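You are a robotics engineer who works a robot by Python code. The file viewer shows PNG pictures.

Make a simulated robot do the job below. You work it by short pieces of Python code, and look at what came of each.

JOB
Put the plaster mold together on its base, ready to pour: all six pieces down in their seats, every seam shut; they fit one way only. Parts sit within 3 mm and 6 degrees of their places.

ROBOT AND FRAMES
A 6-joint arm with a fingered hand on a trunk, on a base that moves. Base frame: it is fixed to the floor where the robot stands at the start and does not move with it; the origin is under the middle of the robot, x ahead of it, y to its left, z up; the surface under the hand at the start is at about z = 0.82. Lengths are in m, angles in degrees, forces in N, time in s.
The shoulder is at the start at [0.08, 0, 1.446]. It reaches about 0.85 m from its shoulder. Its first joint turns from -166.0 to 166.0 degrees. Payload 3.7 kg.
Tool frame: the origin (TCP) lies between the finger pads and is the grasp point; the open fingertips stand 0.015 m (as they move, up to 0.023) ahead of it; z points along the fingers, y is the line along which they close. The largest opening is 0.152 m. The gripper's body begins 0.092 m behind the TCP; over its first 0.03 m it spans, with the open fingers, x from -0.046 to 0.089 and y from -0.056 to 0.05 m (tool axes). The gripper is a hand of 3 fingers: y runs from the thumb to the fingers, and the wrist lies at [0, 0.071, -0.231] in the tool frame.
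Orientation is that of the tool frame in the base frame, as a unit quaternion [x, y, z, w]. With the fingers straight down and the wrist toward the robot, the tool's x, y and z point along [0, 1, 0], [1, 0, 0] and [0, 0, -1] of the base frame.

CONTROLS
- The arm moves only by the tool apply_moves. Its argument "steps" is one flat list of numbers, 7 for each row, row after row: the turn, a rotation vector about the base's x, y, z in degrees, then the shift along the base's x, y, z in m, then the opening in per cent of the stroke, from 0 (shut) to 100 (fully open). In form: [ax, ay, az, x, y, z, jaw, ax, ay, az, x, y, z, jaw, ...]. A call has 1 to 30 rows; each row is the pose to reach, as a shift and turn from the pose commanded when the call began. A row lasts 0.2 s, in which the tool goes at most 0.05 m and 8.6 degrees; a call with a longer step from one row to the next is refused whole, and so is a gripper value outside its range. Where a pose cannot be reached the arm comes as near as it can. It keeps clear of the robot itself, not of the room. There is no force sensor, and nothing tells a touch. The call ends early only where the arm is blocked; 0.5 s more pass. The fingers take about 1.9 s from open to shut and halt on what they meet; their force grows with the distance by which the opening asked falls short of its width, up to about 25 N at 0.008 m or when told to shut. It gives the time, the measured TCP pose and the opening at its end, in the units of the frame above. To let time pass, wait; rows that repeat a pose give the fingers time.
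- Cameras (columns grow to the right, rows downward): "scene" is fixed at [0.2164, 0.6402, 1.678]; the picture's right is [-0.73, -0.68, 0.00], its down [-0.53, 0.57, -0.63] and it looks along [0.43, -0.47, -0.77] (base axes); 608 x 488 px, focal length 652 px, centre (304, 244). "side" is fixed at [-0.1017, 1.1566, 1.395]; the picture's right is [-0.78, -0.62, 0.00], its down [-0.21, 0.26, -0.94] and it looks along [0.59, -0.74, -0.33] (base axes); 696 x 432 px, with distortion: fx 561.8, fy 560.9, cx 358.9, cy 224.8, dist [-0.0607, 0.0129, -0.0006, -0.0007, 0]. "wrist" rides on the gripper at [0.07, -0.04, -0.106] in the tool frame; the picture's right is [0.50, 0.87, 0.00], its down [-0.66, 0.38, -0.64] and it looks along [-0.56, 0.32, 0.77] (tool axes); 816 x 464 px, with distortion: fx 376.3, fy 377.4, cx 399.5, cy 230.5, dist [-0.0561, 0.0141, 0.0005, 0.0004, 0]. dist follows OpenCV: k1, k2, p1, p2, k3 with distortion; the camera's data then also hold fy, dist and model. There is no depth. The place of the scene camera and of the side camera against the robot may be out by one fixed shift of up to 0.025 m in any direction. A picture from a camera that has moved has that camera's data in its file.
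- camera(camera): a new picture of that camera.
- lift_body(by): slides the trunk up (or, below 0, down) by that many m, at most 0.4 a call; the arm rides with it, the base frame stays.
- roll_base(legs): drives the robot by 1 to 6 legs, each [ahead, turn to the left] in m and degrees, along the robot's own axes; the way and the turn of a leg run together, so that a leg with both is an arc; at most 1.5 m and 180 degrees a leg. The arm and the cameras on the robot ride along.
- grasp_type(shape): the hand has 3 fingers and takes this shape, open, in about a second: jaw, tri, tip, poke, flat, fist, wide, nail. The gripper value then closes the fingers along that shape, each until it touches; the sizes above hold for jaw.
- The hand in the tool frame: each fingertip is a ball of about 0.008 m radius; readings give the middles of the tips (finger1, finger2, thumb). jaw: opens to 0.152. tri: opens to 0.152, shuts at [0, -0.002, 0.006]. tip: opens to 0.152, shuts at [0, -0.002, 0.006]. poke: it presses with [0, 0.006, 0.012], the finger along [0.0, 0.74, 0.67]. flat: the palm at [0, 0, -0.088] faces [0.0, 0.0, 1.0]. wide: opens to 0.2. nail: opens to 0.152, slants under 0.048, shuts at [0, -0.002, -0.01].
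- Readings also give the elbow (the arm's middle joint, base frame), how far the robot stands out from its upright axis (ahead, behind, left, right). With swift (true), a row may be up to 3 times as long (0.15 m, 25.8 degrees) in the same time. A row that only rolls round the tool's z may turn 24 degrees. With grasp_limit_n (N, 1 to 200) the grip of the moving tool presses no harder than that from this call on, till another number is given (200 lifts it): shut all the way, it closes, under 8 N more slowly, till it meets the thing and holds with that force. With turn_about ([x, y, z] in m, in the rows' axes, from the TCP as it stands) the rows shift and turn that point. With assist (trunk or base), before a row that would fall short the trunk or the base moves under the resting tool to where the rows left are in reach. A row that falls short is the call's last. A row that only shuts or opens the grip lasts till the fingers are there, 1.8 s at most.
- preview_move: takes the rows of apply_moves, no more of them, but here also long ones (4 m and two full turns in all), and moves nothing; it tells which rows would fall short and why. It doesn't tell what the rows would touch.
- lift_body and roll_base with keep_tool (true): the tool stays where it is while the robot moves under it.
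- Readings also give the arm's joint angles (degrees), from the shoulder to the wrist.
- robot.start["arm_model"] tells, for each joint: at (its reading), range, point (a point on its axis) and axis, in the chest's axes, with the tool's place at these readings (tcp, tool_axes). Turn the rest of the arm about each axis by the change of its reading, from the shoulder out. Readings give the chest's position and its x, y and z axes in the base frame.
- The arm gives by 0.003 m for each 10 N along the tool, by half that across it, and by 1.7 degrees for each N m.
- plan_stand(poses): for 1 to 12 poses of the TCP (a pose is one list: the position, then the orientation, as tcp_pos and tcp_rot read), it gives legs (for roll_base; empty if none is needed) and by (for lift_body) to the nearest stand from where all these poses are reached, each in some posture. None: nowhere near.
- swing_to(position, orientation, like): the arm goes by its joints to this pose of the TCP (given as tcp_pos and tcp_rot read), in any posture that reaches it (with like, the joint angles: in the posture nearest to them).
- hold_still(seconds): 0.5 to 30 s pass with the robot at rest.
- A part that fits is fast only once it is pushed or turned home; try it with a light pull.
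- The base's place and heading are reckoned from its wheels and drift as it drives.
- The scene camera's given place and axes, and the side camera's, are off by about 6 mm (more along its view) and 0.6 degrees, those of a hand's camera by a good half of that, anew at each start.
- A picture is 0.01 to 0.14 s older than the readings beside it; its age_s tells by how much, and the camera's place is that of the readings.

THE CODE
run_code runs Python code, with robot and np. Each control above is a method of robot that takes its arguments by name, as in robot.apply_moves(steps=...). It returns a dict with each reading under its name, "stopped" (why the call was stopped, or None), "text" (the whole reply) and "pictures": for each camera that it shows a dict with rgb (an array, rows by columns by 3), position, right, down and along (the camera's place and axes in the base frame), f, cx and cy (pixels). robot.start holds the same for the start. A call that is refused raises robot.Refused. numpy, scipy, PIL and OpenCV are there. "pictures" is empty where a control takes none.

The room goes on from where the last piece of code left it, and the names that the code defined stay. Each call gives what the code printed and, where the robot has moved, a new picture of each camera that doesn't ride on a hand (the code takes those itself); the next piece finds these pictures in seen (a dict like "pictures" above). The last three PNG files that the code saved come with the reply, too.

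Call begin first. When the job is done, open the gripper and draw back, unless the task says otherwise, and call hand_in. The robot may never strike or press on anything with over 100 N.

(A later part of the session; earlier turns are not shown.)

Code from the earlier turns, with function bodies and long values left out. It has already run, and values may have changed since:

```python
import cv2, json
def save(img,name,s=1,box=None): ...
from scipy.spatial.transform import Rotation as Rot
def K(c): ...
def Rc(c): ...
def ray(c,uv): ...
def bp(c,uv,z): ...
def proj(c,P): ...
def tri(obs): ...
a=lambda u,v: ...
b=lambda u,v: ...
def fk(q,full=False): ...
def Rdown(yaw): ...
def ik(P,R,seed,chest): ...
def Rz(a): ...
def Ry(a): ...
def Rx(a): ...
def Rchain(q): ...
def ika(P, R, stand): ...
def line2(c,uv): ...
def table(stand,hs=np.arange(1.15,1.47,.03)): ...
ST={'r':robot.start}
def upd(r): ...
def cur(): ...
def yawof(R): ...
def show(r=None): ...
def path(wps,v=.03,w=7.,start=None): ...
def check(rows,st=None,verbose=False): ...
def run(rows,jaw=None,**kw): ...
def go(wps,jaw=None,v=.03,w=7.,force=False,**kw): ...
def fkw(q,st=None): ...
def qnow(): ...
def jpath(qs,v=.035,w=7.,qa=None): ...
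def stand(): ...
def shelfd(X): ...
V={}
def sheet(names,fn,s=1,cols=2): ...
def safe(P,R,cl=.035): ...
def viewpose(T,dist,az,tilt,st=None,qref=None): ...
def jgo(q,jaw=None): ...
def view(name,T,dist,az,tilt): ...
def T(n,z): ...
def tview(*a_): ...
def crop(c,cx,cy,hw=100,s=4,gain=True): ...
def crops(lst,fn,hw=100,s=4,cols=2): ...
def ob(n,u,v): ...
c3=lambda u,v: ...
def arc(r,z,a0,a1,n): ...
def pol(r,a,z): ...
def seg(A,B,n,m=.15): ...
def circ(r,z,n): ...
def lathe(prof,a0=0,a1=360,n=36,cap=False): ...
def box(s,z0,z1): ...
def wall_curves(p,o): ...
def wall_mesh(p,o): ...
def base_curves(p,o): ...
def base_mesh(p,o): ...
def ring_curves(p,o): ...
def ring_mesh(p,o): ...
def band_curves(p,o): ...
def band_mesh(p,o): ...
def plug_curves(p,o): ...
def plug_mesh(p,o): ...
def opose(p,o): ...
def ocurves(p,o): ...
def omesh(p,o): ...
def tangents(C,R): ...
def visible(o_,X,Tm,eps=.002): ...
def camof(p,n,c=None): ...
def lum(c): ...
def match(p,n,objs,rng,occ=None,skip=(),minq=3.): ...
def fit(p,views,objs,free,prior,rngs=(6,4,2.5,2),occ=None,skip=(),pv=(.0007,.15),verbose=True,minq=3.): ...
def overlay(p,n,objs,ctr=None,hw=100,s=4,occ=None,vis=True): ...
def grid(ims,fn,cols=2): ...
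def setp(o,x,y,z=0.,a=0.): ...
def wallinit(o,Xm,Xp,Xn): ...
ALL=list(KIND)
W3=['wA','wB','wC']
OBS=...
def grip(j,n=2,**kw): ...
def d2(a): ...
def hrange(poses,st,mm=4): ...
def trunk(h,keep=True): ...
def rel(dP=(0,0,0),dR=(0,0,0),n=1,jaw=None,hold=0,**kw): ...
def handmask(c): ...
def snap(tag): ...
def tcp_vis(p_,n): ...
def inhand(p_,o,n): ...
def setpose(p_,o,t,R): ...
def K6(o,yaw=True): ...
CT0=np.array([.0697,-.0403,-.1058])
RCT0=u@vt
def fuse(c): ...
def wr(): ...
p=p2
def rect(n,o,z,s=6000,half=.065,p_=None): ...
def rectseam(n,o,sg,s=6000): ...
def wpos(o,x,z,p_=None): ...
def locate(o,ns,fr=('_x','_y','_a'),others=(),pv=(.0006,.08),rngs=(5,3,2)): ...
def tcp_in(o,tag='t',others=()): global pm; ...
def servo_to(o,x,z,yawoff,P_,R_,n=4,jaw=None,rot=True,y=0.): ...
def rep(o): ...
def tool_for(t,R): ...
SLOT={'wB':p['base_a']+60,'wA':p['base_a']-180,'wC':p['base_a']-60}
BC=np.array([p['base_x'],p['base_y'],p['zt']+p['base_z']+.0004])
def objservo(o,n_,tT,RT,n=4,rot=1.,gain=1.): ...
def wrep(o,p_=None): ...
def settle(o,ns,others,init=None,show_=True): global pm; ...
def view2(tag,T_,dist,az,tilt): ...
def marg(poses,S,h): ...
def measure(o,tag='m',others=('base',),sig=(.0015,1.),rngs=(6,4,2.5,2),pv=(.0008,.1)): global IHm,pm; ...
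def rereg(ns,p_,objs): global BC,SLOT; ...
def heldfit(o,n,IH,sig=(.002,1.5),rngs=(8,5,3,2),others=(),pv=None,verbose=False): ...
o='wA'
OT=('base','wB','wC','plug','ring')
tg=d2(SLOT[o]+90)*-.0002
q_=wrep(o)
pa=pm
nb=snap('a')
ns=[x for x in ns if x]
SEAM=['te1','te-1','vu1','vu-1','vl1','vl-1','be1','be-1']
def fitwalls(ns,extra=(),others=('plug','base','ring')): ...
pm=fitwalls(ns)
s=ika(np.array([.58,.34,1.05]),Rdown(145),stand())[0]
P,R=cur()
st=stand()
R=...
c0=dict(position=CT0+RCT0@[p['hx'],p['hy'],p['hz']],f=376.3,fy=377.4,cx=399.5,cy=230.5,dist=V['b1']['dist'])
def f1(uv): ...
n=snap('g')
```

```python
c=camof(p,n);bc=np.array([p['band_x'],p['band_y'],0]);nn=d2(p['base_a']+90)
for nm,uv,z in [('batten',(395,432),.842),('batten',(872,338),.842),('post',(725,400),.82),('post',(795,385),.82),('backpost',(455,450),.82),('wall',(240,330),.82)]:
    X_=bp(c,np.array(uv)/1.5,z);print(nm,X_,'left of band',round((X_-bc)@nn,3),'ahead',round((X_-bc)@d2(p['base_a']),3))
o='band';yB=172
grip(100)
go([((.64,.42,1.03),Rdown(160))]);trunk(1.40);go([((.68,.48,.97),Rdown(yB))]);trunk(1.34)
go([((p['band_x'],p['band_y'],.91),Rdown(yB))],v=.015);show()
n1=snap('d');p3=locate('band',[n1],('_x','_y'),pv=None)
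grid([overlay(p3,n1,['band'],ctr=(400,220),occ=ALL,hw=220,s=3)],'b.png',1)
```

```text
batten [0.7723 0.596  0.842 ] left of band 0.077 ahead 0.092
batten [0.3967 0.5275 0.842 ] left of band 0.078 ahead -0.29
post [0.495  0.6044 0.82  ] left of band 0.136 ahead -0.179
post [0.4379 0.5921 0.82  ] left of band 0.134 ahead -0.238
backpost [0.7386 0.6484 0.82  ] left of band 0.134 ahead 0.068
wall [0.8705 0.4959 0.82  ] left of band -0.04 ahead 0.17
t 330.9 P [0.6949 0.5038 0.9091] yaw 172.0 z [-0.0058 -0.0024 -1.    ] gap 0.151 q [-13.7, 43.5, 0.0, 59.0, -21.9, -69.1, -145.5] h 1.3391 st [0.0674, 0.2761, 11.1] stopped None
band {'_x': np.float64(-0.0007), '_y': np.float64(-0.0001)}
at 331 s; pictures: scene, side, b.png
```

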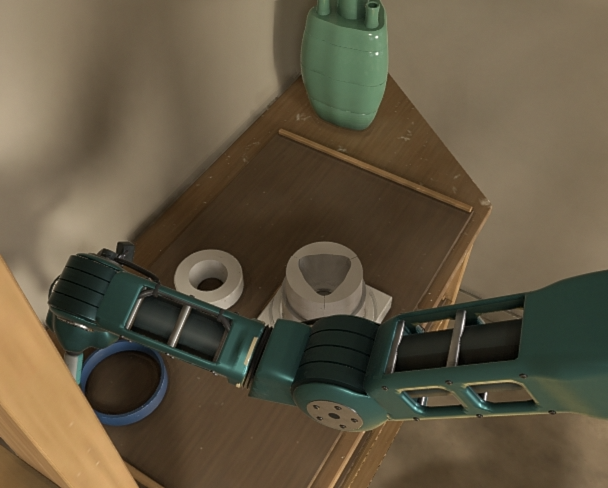

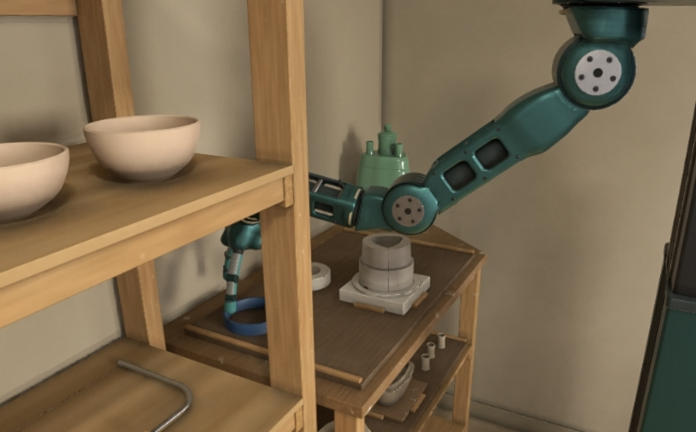

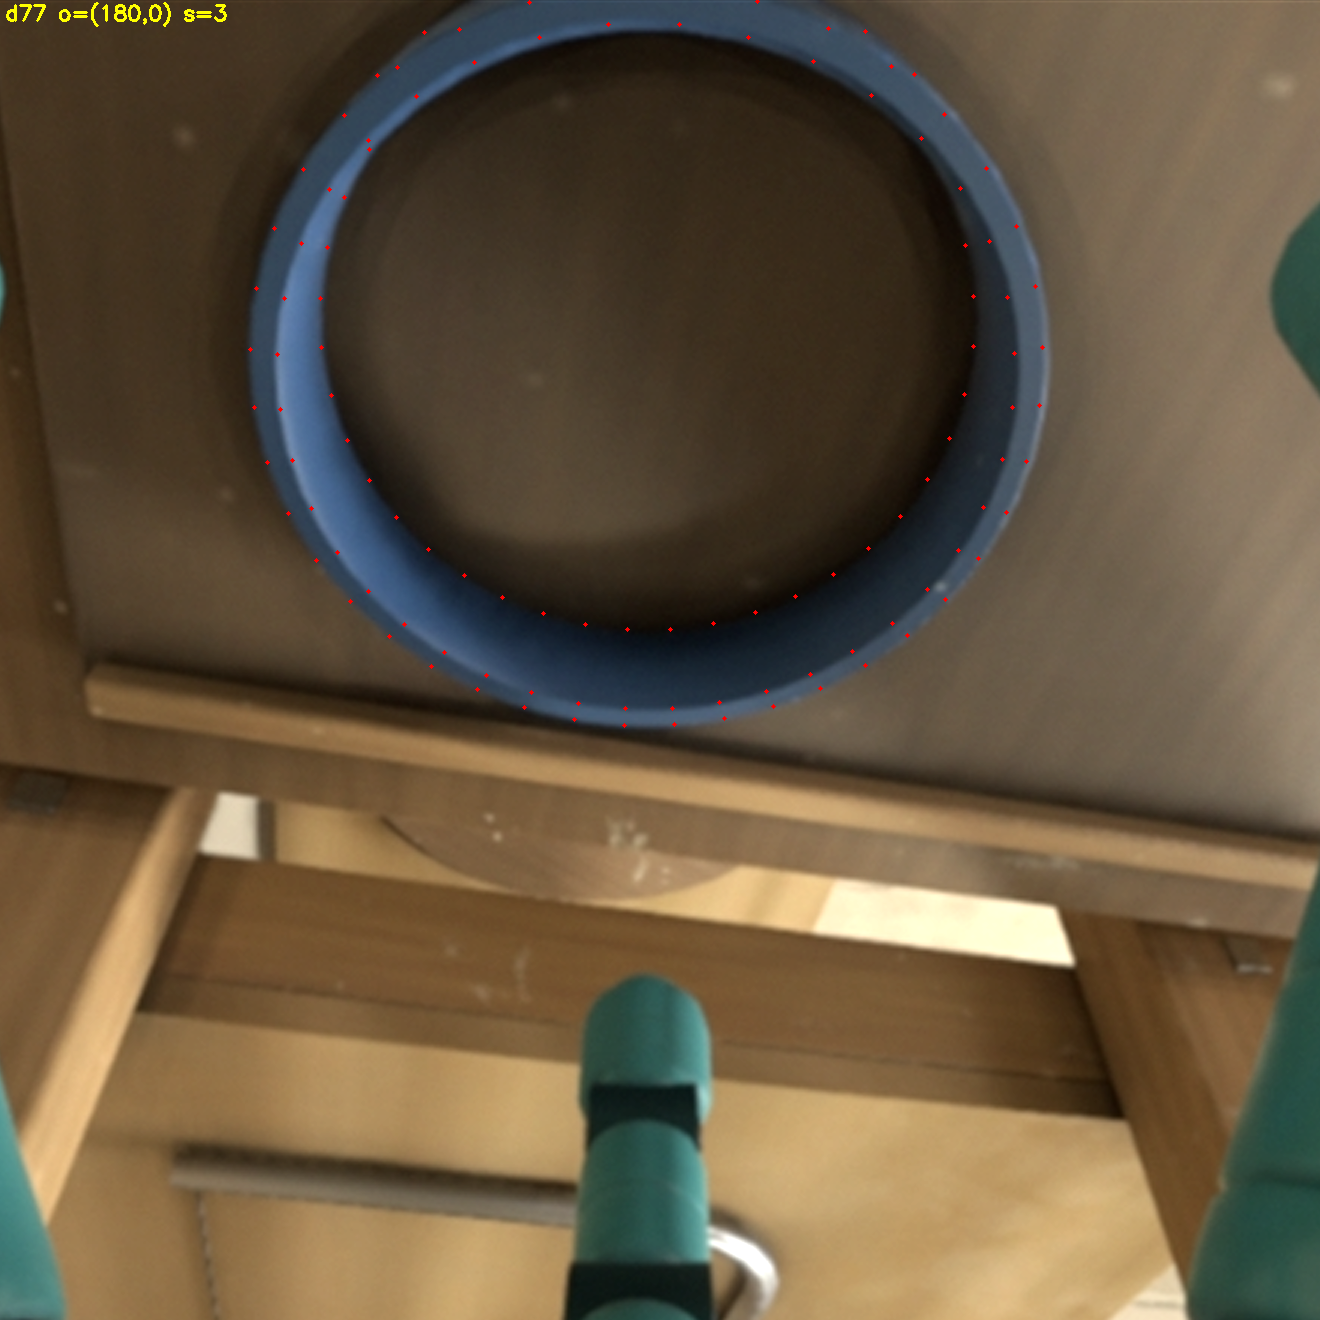

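```python
p['band_x']=p3['band_x'];p['band_y']=p3['band_y'];yB=189
grip(89)
wps=[((p['band_x'],p['band_y'],.89),Rdown(yB))];print(check(path(wps+[((p['band_x'],p['band_y'],.85),Rdown(yB))])))
go(wps,v=.015,w=4);show();n2=snap('d')
p['band_a']=0.
n,P_,R_=tcp_in('band');n3=n
servo_to('band',0,.0195,yB,P_,R_,n=6,rot=False);show()
n,P_,R_=tcp_in('band')
p3=fit(p,[n1,n2,n],['band'],['band_x','band_y','dRo','dRi','dRbo','dRbi','dH'],{},rngs=(4,3,2),occ=ALL,pv=(.0006,.08));print({k:round(p3[k],4) for k in ['band_x','band_y','dRo','dRi','dRbo','dRbi','dH']})
save(V[n]['rgb'],'a.png',1.6)
```

```text
(np.float64(7.2), np.float64(1.105))
t 333.5 P [0.6956 0.5057 0.8887] yaw -171.2 z [ 0.0048 -0.0067 -1.    ] gap 0.1337 q [-11.8, 41.1, 0.0, 59.4, -10.7, -61.6, -164.2] h 1.3391 st [0.0674, 0.2761, 11.1] stopped None
t79 tcp in band [ 0.8  1.8 56. ] yaw rel 8.82 z [ 0.0047 -0.0058 -1.    ] corr [0.6 0.1 0. ]
t 335.0 P [0.6975 0.5028 0.8517] yaw -171.4 z [ 0.0032 -0.0054 -1.    ] gap 0.1337 q [-11.6, 41.1, 0.0, 51.3, -11.5, -53.7, -162.4] h 1.3391 st [0.0674, 0.2761, 11.1] stopped None
t80 tcp in band [ 0.8  0.3 19. ] yaw rel 8.73 z [ 0.0051 -0.0042 -1.    ] corr [-0.8  0.1 -0.7]
rng 4 n 289 med 0.18 inl 0.91
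rng 3 n 293 med 0.129 inl 0.98
rng 2 n 290 med 0.122 inl 0.99
{'band_x': np.float64(0.6948), 'band_y': np.float64(0.5042), 'dRo': np.float64(0.061), 'dRi': np.float64(0.0569), 'dRbo': np.float64(0.0612), 'dRbi': np.float64(0.0555), 'dH': np.float64(0.022)}
at 335 s; pictures: scene, side, a.png
```

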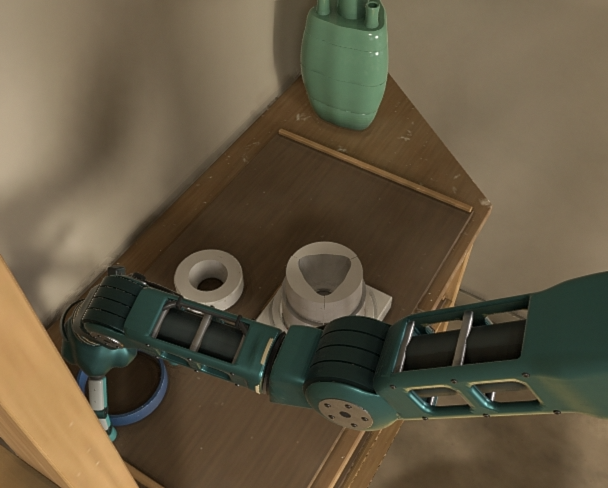

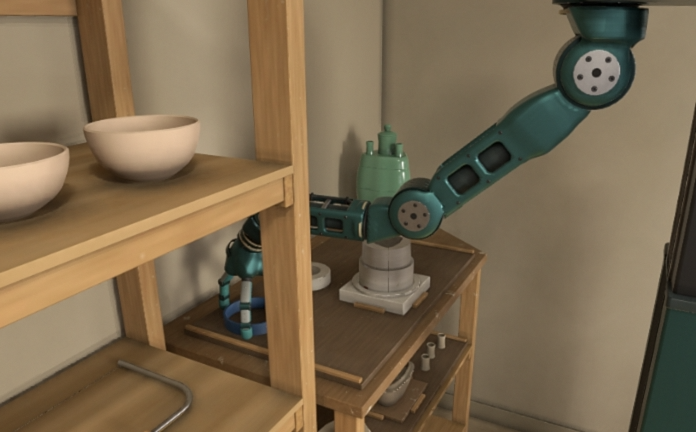

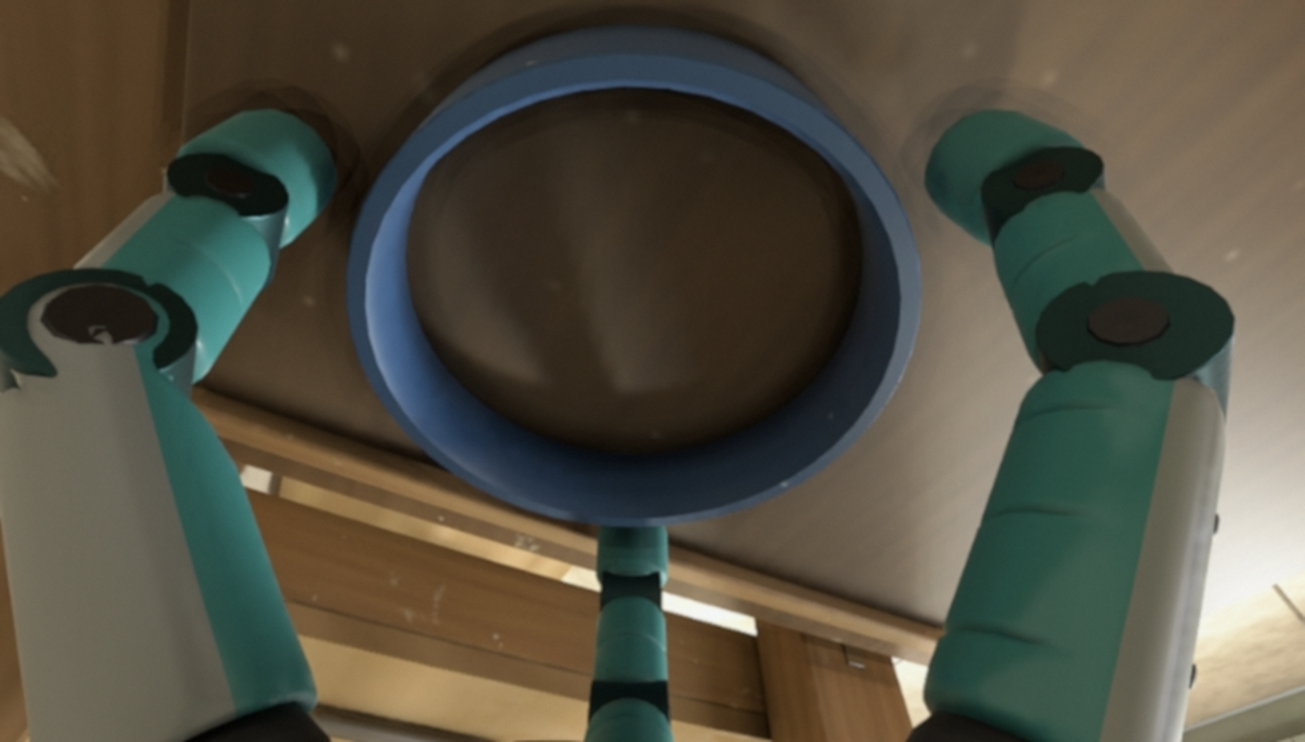

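```python
for k in ['band_x','band_y','dRo','dRi','dRbo','dRbi','dH']: p[k]=p3[k]
IH=inhand(p3,o,n);print(IH[0])
r=grip(0,n=3,grasp_limit_n=10);print(r['finger_gap'],r['fingertips'])
n,d=measure(o,others=(),sig=(.002,2));rep(o);IH=IHm
rel((0,0,.03),n=6,hold=2)
n,d=measure(o,others=(),sig=(.002,2));rep(o);IH=IHm
grid([overlay(pm,n,[o],ctr=(400,220),occ=ALL,hw=220,s=3)],'b.png',1)
```

```text
[-0.0008  0.0014  0.0191]
0.1172 [[0.056, 0.0332, 0.0063], [-0.0576, 0.0334, 0.006], [0.0004, -0.0666, 0.0069]]
m81 off mm [139.69 266.64 -27.34] tilt -0.17 -0.16 yaw -0.02 | inhand [-1.   0.2 19. ] cam corr [-0.2 -0.  -0. ] [-0.    0.01  0.  ]
   in-hand tilt deg [ 0.11 -0.21] yaw -81.25 tips [[0.056, 0.0332, 0.0063], [-0.0576, 0.0334, 0.006], [0.0004, -0.0666, 0.0069]]
m82 off mm [138.49 264.92   1.83] tilt -0.22 0.05 yaw -0.07 | inhand [-1.   0.1 19.2] cam corr [-0. -0.  0.] [0. 0. 0.]
   in-hand tilt deg [ 0.15 -0.24] yaw -81.25 tips [[0.056, 0.0332, 0.0063], [-0.0576, 0.0334, 0.006], [0.0004, -0.0666, 0.0069]]
at 338 s; pictures: scene, side, b.png
```

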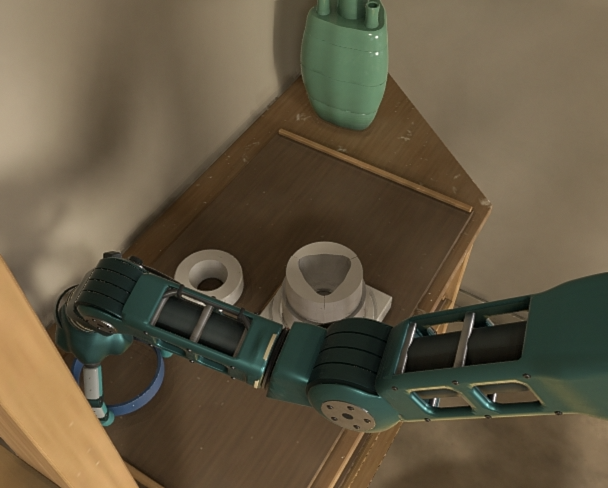

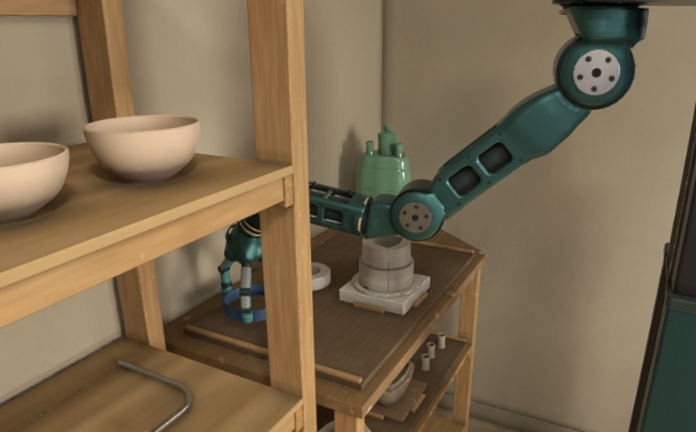

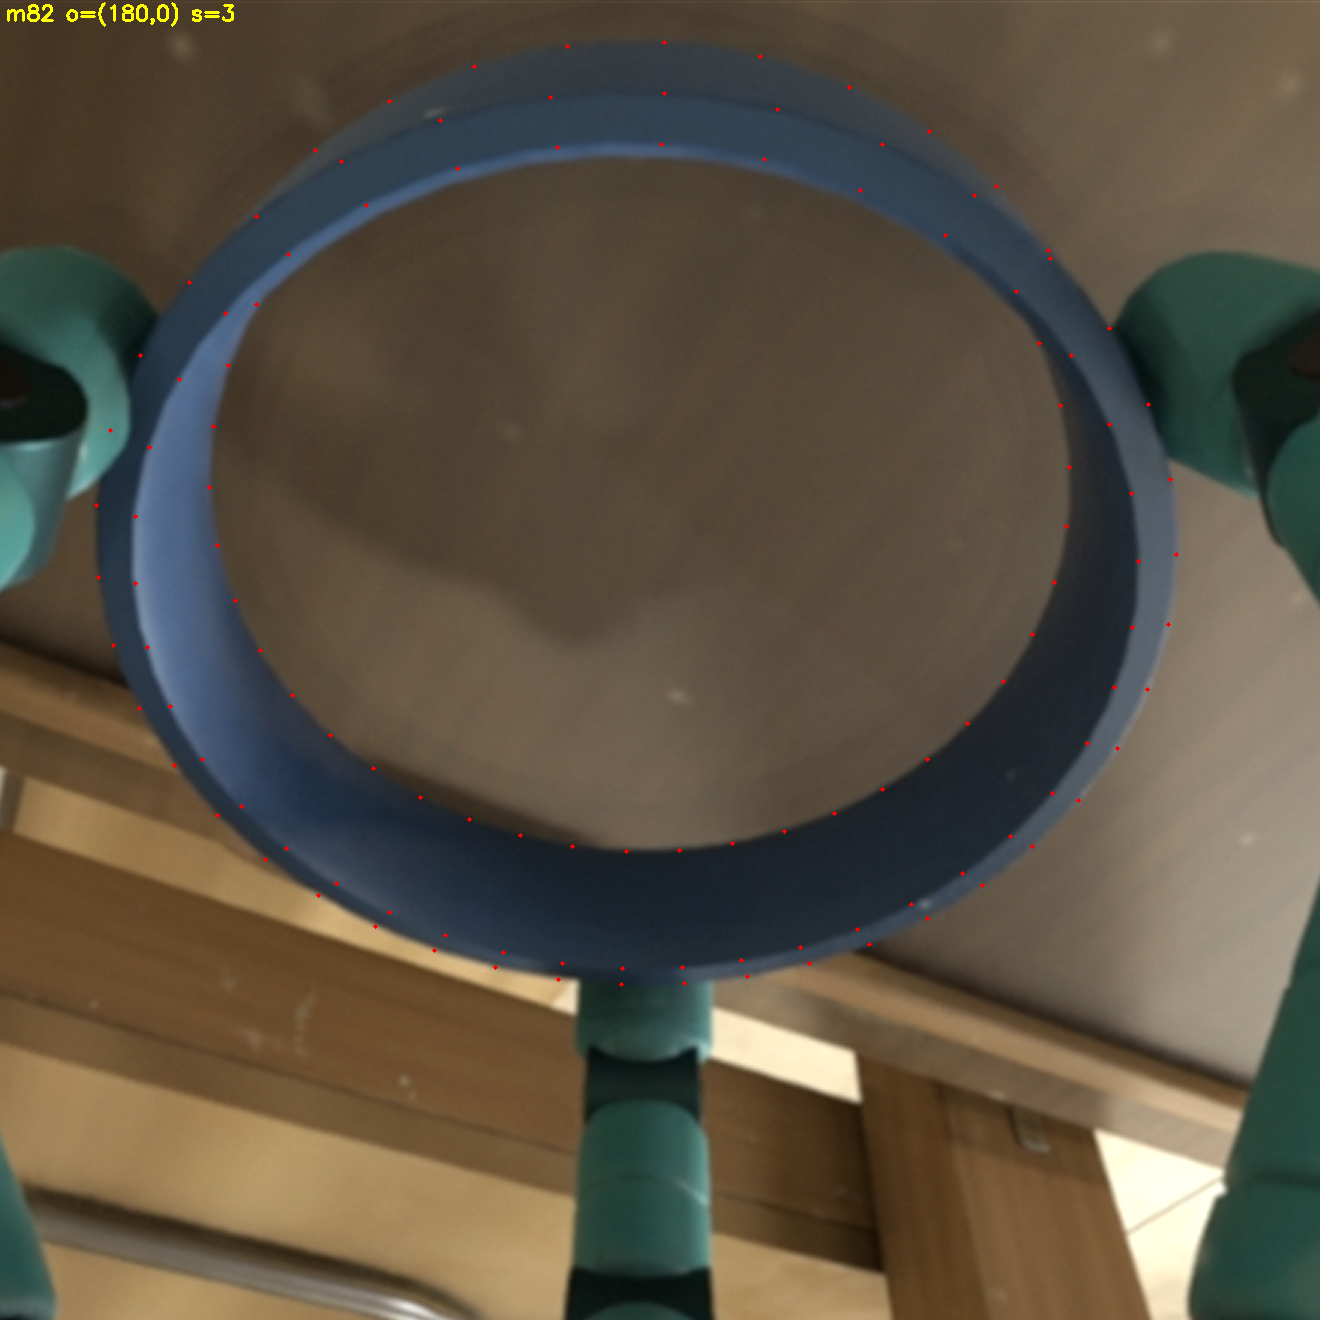

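```python
go([((.68,.47,.96),Rdown(170)),((.66,.42,1.0),Rdown(155))],v=.02,w=4);trunk(1.44)
def moldc(p_):
    Xs=np.vstack([arc(p_['Rs'],p_['Hs'],-59,59,13)@opose(p_,o_)[1].T+opose(p_,o_)[0] for o_ in W3])
    c_,r_=cv2.minEnclosingCircle(((Xs[:,:2]-BC[:2])*1000).astype(np.float32));return BC[:2]+np.array(c_)/1000,r_
MC,rr=moldc(p);print((MC-BC[:2])*1000,rr)
def Rband(yaw): return Rz(yaw-yawof(IH[1].T))
wps=[tool_for([.6,.32,BC[2]+.135],Rband(145)),tool_for([*MC,BC[2]+.135],Rband(140)),tool_for([*MC,BC[2]+.118],Rband(140))]
print(yawof(wps[-1][1]),check(path(wps)))
go(wps,v=.015,w=4);show()
LOOSE=[];OT=('base','wA','wB','wC','ring')
def heldfit(o,n,IH,sig=(.002,1.5),rngs=(8,5,3,2),others=(),pv=None,verbose=False):
    p_=dict(p);P_,R_=V[n]['P'],V[n]['R'];setpose(p_,o,P_+R_@IH[0],R_@IH[1]);fr=K6(o,o in W3)
    pr={k:(p_[k],sig[0] if k[-2:] in('_x','_y','_z') else sig[1]) for k in fr}
    return fit(p_,[n],[o]+list(others),fr,pr,rngs=rngs,occ=ALL,pv=pv,verbose=verbose,skip=SEAM)
n,d=measure(o,others=OT,pv=(.0012,.12));rep(o);IH=IHm
grid([overlay(pm,n,[o,*OT],ctr=(400,220),occ=ALL,hw=220,s=3)],'b.png',1)
```

```text
[-0.6188  0.0607] 54.11044692993164
140.0 (np.float64(21.5), np.float64(1.113))
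t 346.9 P [0.5551 0.237  0.9986] yaw 139.8 z [-0.0011 -0.0071 -1.    ] gap 0.1157 q [12.8, 13.1, 0.0, 110.3, -24.0, -90.0, -148.8] h 1.4369 st [0.0674, 0.2761, 11.1] stopped None
m83 off mm [ -0.78   0.48 117.79] tilt -0.43 0.18 yaw -48.92 | inhand [-0.8 -0.2 19.2] cam corr [ 0.1  0.9 -0.7] [ 0.02 -0.   -0.04]
   in-hand tilt deg [-0.1  -0.16] yaw -81.29 tips [[0.056, 0.0332, 0.0063], [-0.056, 0.0333, 0.0061], [0.0004, -0.0666, 0.0069]]
at 347 s; pictures: scene, side, b.png
```

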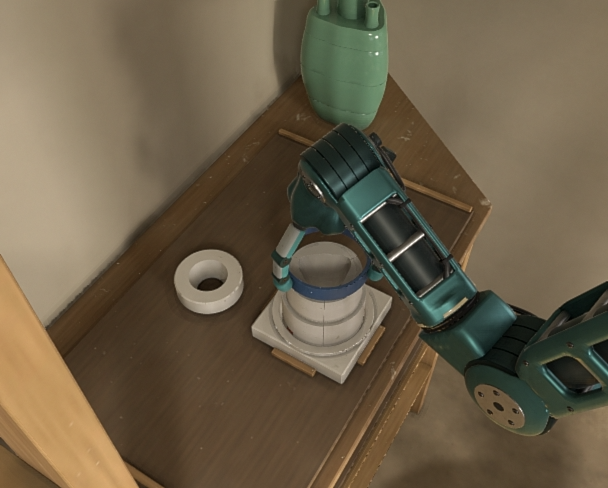

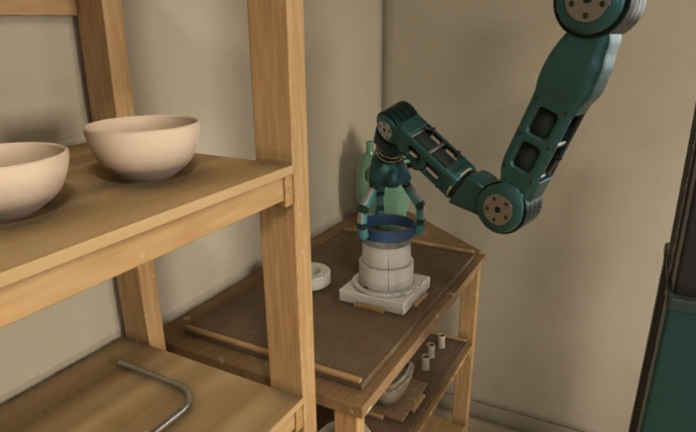

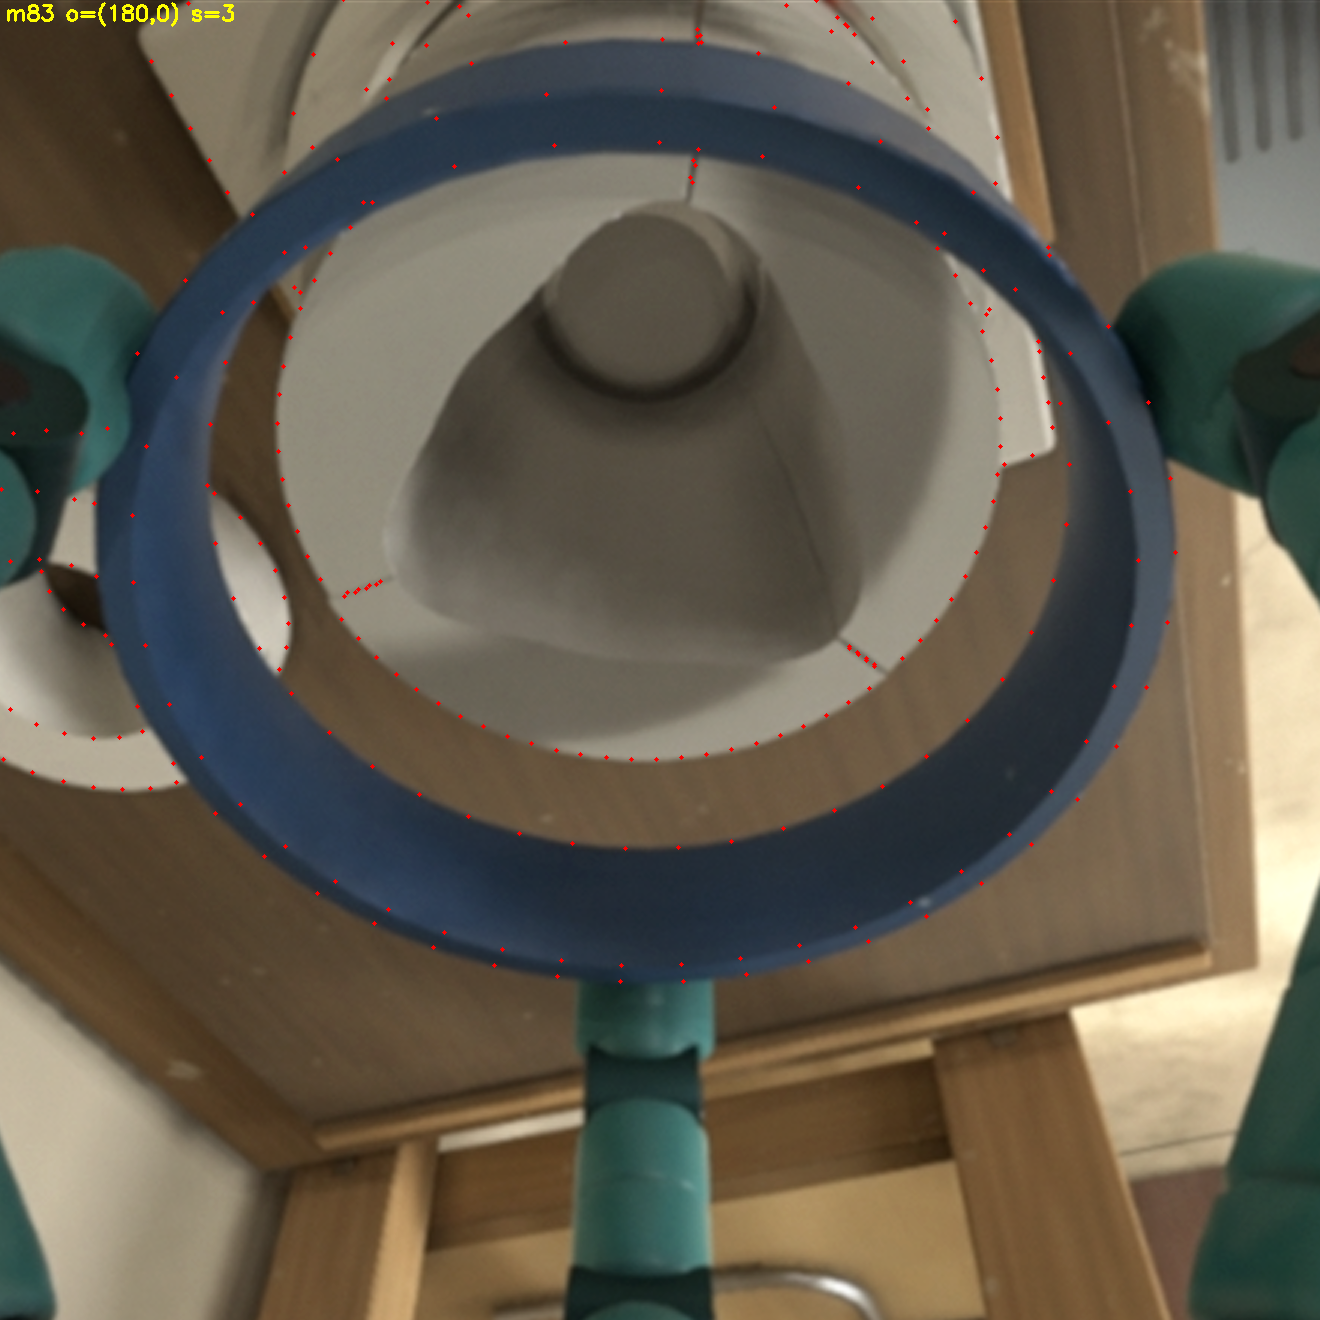

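```python
for z,rot,g in ((.094,.5,.6),(.075,.4,.6),(.060,.3,.5)):
    objservo(o,n,[*MC,BC[2]+z],Rz(pm[o+'_a']),n=6,rot=rot,gain=g)
    n,d=measure(o,others=OT,pv=(.0012,.12));rep(o)
    if abs(IHm[0][2]-IH[0][2])>.0015 or abs(d[2]-z)>.003: print('check');break
grid([overlay(pm,n,[o,*OT],ctr=(400,220),occ=ALL,hw=220,s=3)],'b.png',1)
```

```text
m84 off mm [ 0.34 -0.84 95.23] tilt 0.08 0.21 yaw -48.91 | inhand [-0.9 -0.2 19.3] cam corr [ 0.1  0.6 -0.5] [ 0.05  0.06 -0.03]
   in-hand tilt deg [ 0.25 -0.49] yaw -81.32 tips [[0.056, 0.0332, 0.0063], [-0.056, 0.0333, 0.0061], [0.0004, -0.0666, 0.0069]]
m85 off mm [-0.71  0.49 75.  ] tilt -0.08 0.24 yaw -48.9 | inhand [-0.9 -0.3 19.3] cam corr [0.8 0.4 0.2] [-0.    0.01 -0.03]
   in-hand tilt deg [ 0.11 -0.46] yaw -81.32 tips [[0.056, 0.0332, 0.0063], [-0.056, 0.0333, 0.0061], [0.0004, -0.0666, 0.0069]]
m86 off mm [-0.82  1.02 59.72] tilt 0.01 -0.06 yaw -48.74 | inhand [-0.8 -0.3 19.1] cam corr [ 0.   0.9 -0.1] [ 0.    0.03 -0.13]
   in-hand tilt deg [-0.08 -0.33] yaw -81.42 tips [[0.056, 0.0332, 0.0063], [-0.056, 0.0333, 0.0061], [0.0004, -0.0666, 0.0069]]
at 353 s; pictures: scene, side, b.png
```

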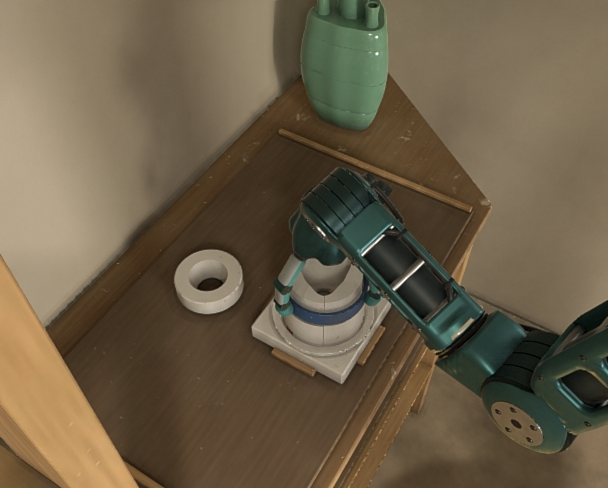

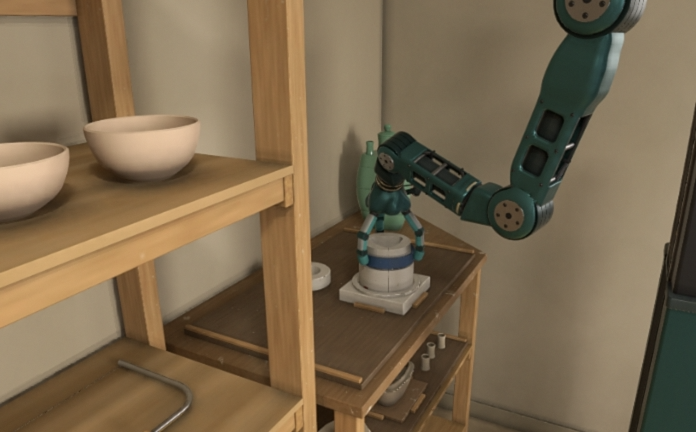

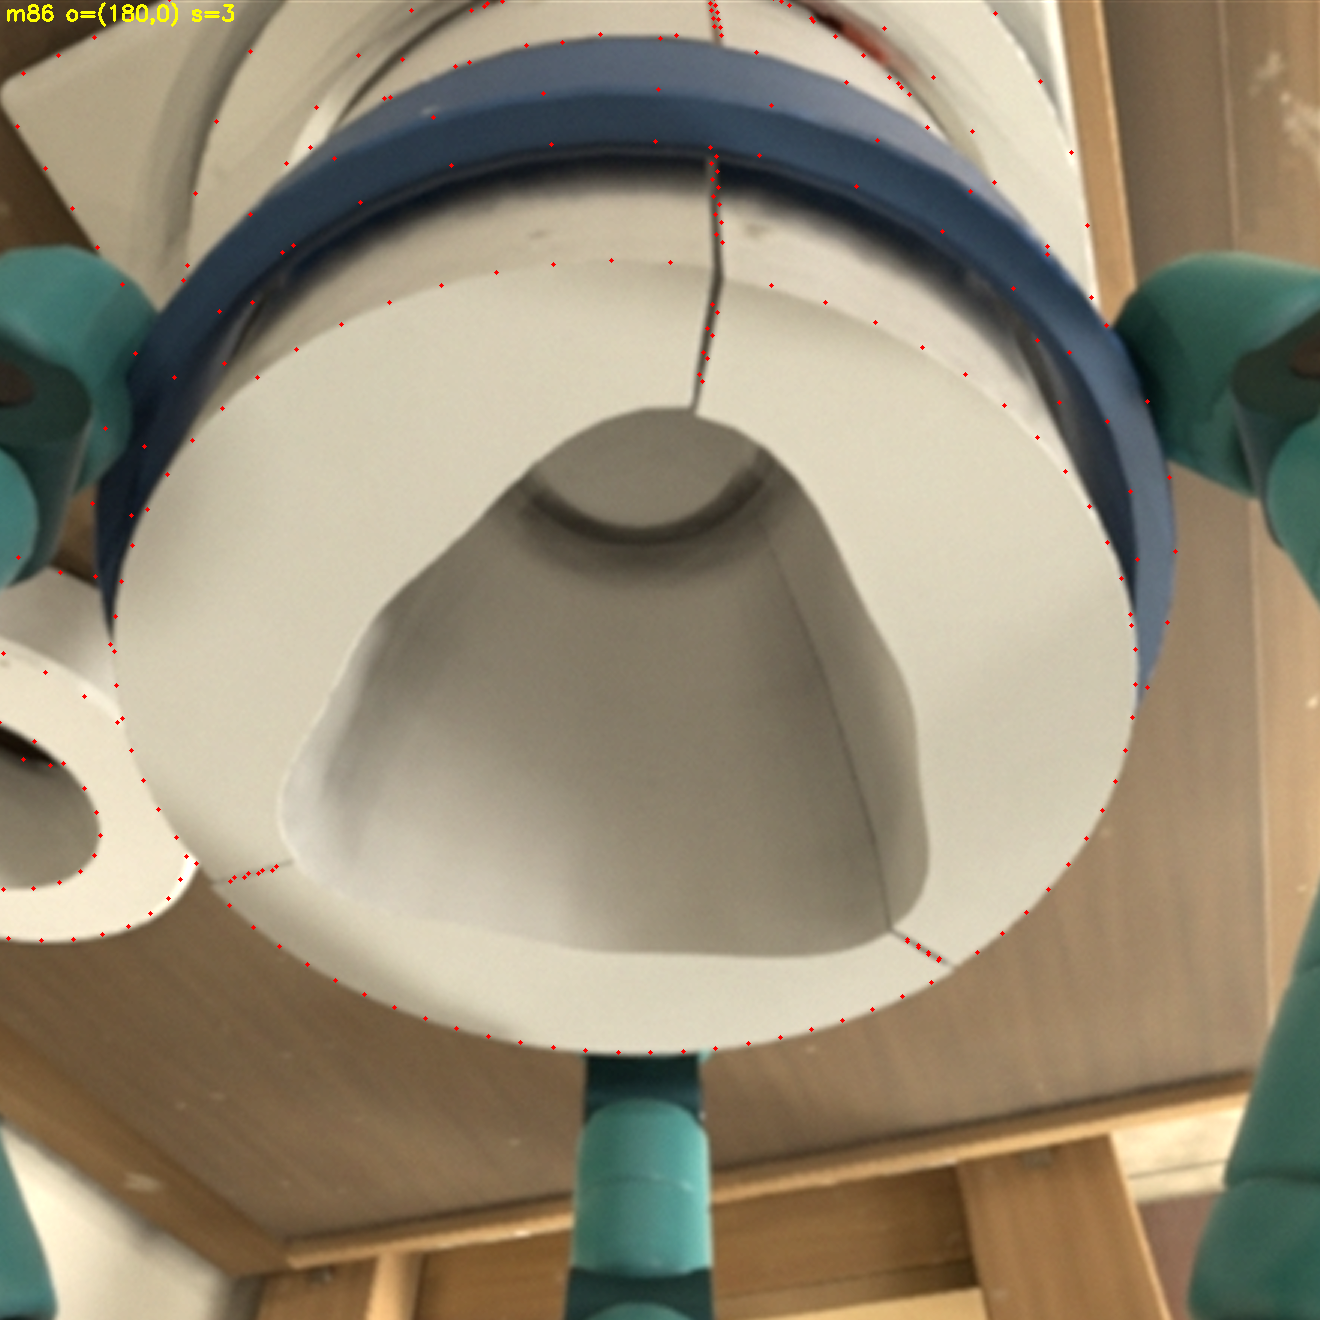

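```python
tc=(MC+BC[:2])/2
objservo(o,n,[*tc,BC[2]+.0555],Rz(pm[o+'_a']),n=4,rot=.2,gain=.5)
n,d=measure(o,others=OT,pv=(.0012,.12));rep(o)
objservo(o,n,[*tc,BC[2]+.053],Rz(pm[o+'_a']),n=3,rot=.0,gain=.4)
n,d=measure(o,others=OT,pv=(.0012,.12));rep(o);show()
```

```text
m87 off mm [-0.62  0.37 55.58] tilt 0.18 0.15 yaw -48.74 | inhand [-1.  -0.  19.3] cam corr [1.5 0.7 0.1] [ 0.07  0.04 -0.14]
   in-hand tilt deg [-0.03 -0.56] yaw -81.43 tips [[0.056, 0.0332, 0.0063], [-0.056, 0.0333, 0.0061], [0.0004, -0.0666, 0.0069]]
m88 off mm [-0.58  0.41 55.19] tilt -0.1 0.06 yaw -48.8 | inhand [-1.  -0.1 18.9] cam corr [-0.5  0.6 -0.6] [ 0.08  0.11 -0.11]
   in-hand tilt deg [-0.03 -0.31] yaw -81.4 tips [[0.056, 0.0332, 0.0063], [-0.056, 0.0333, 0.0061], [0.0003, -0.0665, 0.0058]]
t 355.4 P [0.5559 0.2372 0.9349] yaw 140.0 z [ 0.007  -0.0056 -1.    ] gap 0.1144 q [13.1, 9.5, 0.0, 100.8, -24.3, -77.7, -143.5] h 1.4374 st [0.0674, 0.2761, 11.1] stopped None
at 355 s; pictures: scene, side
```

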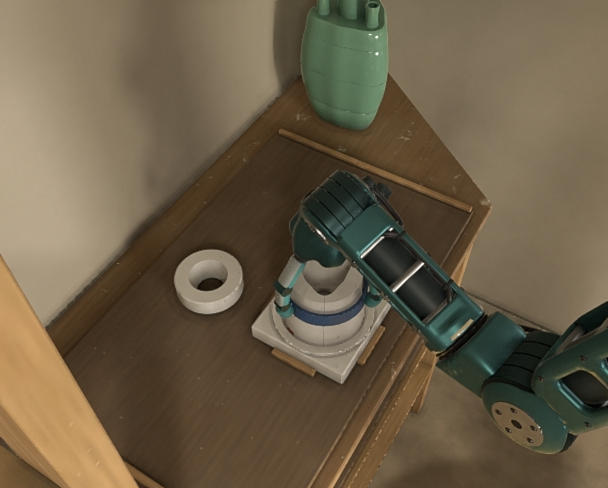

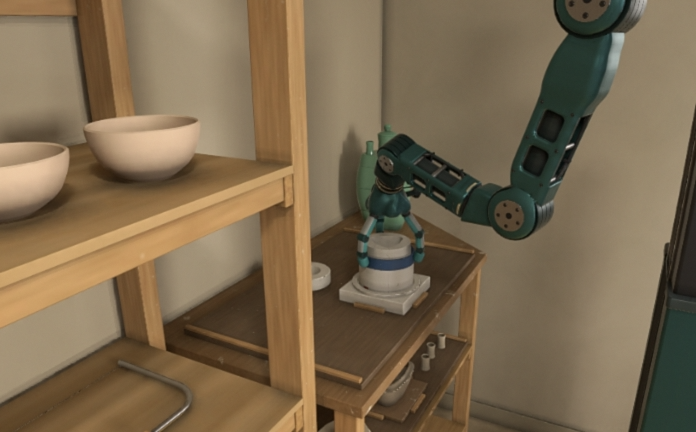

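```python
pa=pm
grip(0,n=2,grasp_limit_n=3);grip(92,n=4);na=snap('a')
rel((0,0,.075),n=8,hold=1);nb=snap('a')
setpose(p,'band',*opose(pa,'band'))
pm=fit(p,[na,nb],['band',*OT],K6('band',False),{},rngs=(4,3,2),occ=ALL,pv=(.001,.1),verbose=False,skip=SEAM);print((opose(pm,'band')[0]-BC)*1000,pm['band_rx'],pm['band_ry'])
setpose(p,'band',*opose(pm,'band'));OBS.pop('band');OBS['mold']=(*BC[:2],.062,.961)
for k in W3: OBS.pop(k,None)
grip(100)
RC=np.array([p['ring_x'],p['ring_y'],p['zt']+.01])
for az in (-60,-40,-20,20,50,70,90,110):
    for tilt in (62,68):
        b_=viewpose(RC,.27,az,tilt)
        print(az,tilt,None if b_ is None else (b_[1].round(),b_[2]))
save(seen['side']['rgb'],'a.png',6,(290,220,440,320))
```

```text
[-0.6146  0.4253 55.0733] -0.231453192679759 0.19033716824210206
-60 62 (array([ -10.,   38.,    0.,   50.,   -4., -100.,   43.]), array([0.6629, 0.4062, 0.9187]))
-60 68 None
-40 62 None
-40 68 None
-20 62 None
-20 68 None
20 62 None
20 68 None
50 62 None
50 68 None
70 62 None
70 68 None
90 62 None
90 68 None
110 62 None
110 68 None
at 361 s; pictures: scene, side, a.png
```

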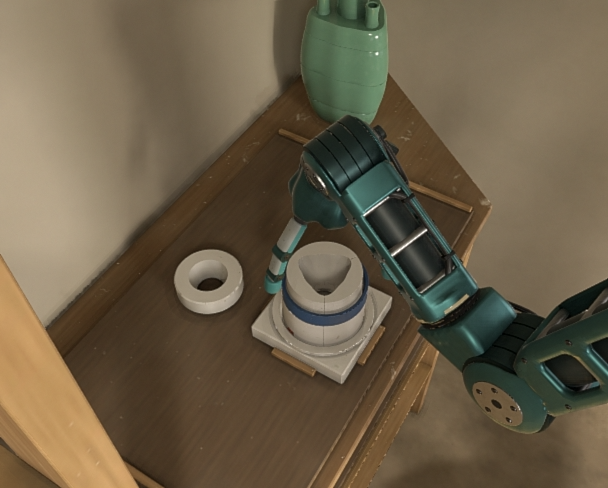

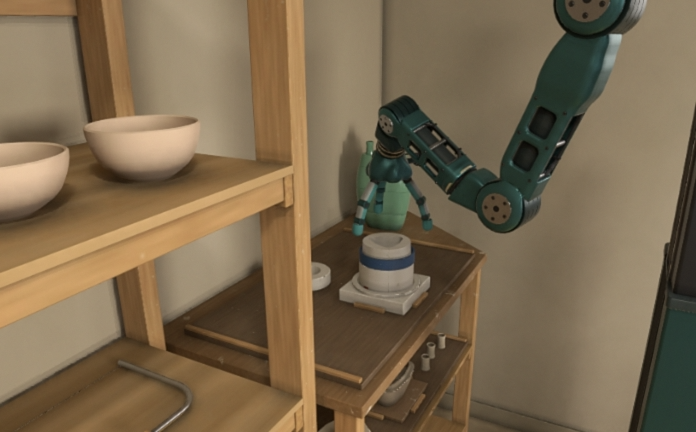

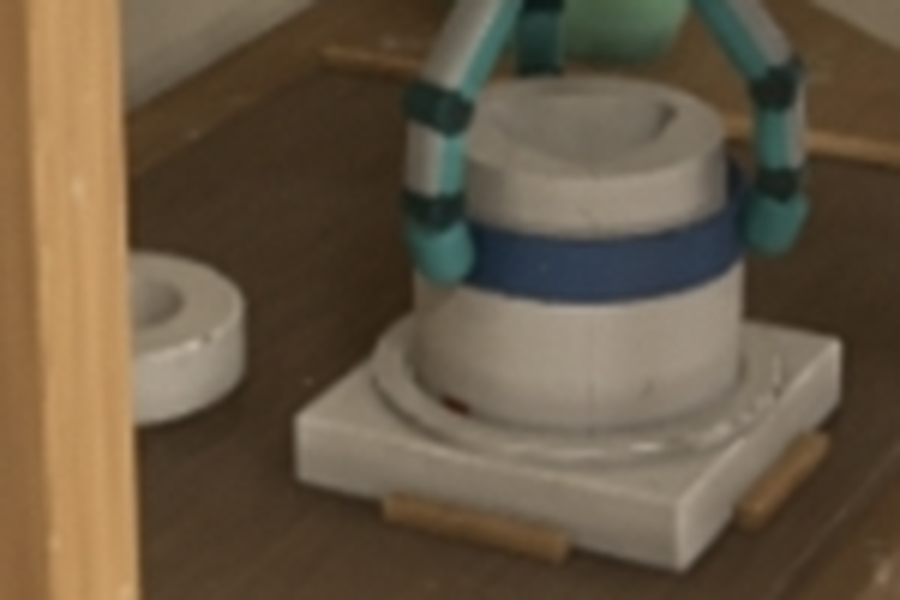

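```python
o='ring';yR=148;p['ring_a']=0.
go([((.57,.25,1.03),Rdown(142)),((.66,.30,1.02),Rdown(yR))],v=.025);trunk(1.37);grip(80)
go([((p['ring_x'],p['ring_y'],.98),Rdown(yR)),((p['ring_x'],p['ring_y'],.90),Rdown(yR))],v=.02);show()
n,P_,R_=tcp_in('ring');n1=n
servo_to('ring',0,.028,yR,P_,R_,n=6,rot=False);show()
n,P_,R_=tcp_in('ring')
grid([overlay(pm,n,[o],ctr=(400,220),occ=ALL,hw=220,s=3)],'b.png',1)
```

```text
t 368.6 P [0.7247 0.3109 0.9006] yaw 148.2 z [-0.0045 -0.0002 -1.    ] gap 0.1215 q [5.1, 41.5, 0.0, 53.8, -26.0, -64.4, -137.4] h 1.3748 st [0.0674, 0.2761, 11.1] stopped None
t91 tcp in ring [-2.2  2.2 67.8] yaw rel -31.78 z [-0.0044 -0.0009 -1.    ] corr [-0.4  0.1  0.4]
t 370.4 P [0.7274 0.3066 0.8617] yaw 148.2 z [-0.0045 -0.0002 -1.    ] gap 0.1215 q [5.7, 43.9, 0.0, 40.1, -28.9, -54.2, -131.9] h 1.3748 st [0.0674, 0.2761, 11.1] stopped None
t92 tcp in ring [ 0.9 -2.6 27.9] yaw rel -31.86 z [-0.0044 -0.001  -1.    ] corr [-0.4  0.  -1. ]
at 370 s; pictures: scene, side, b.png
```

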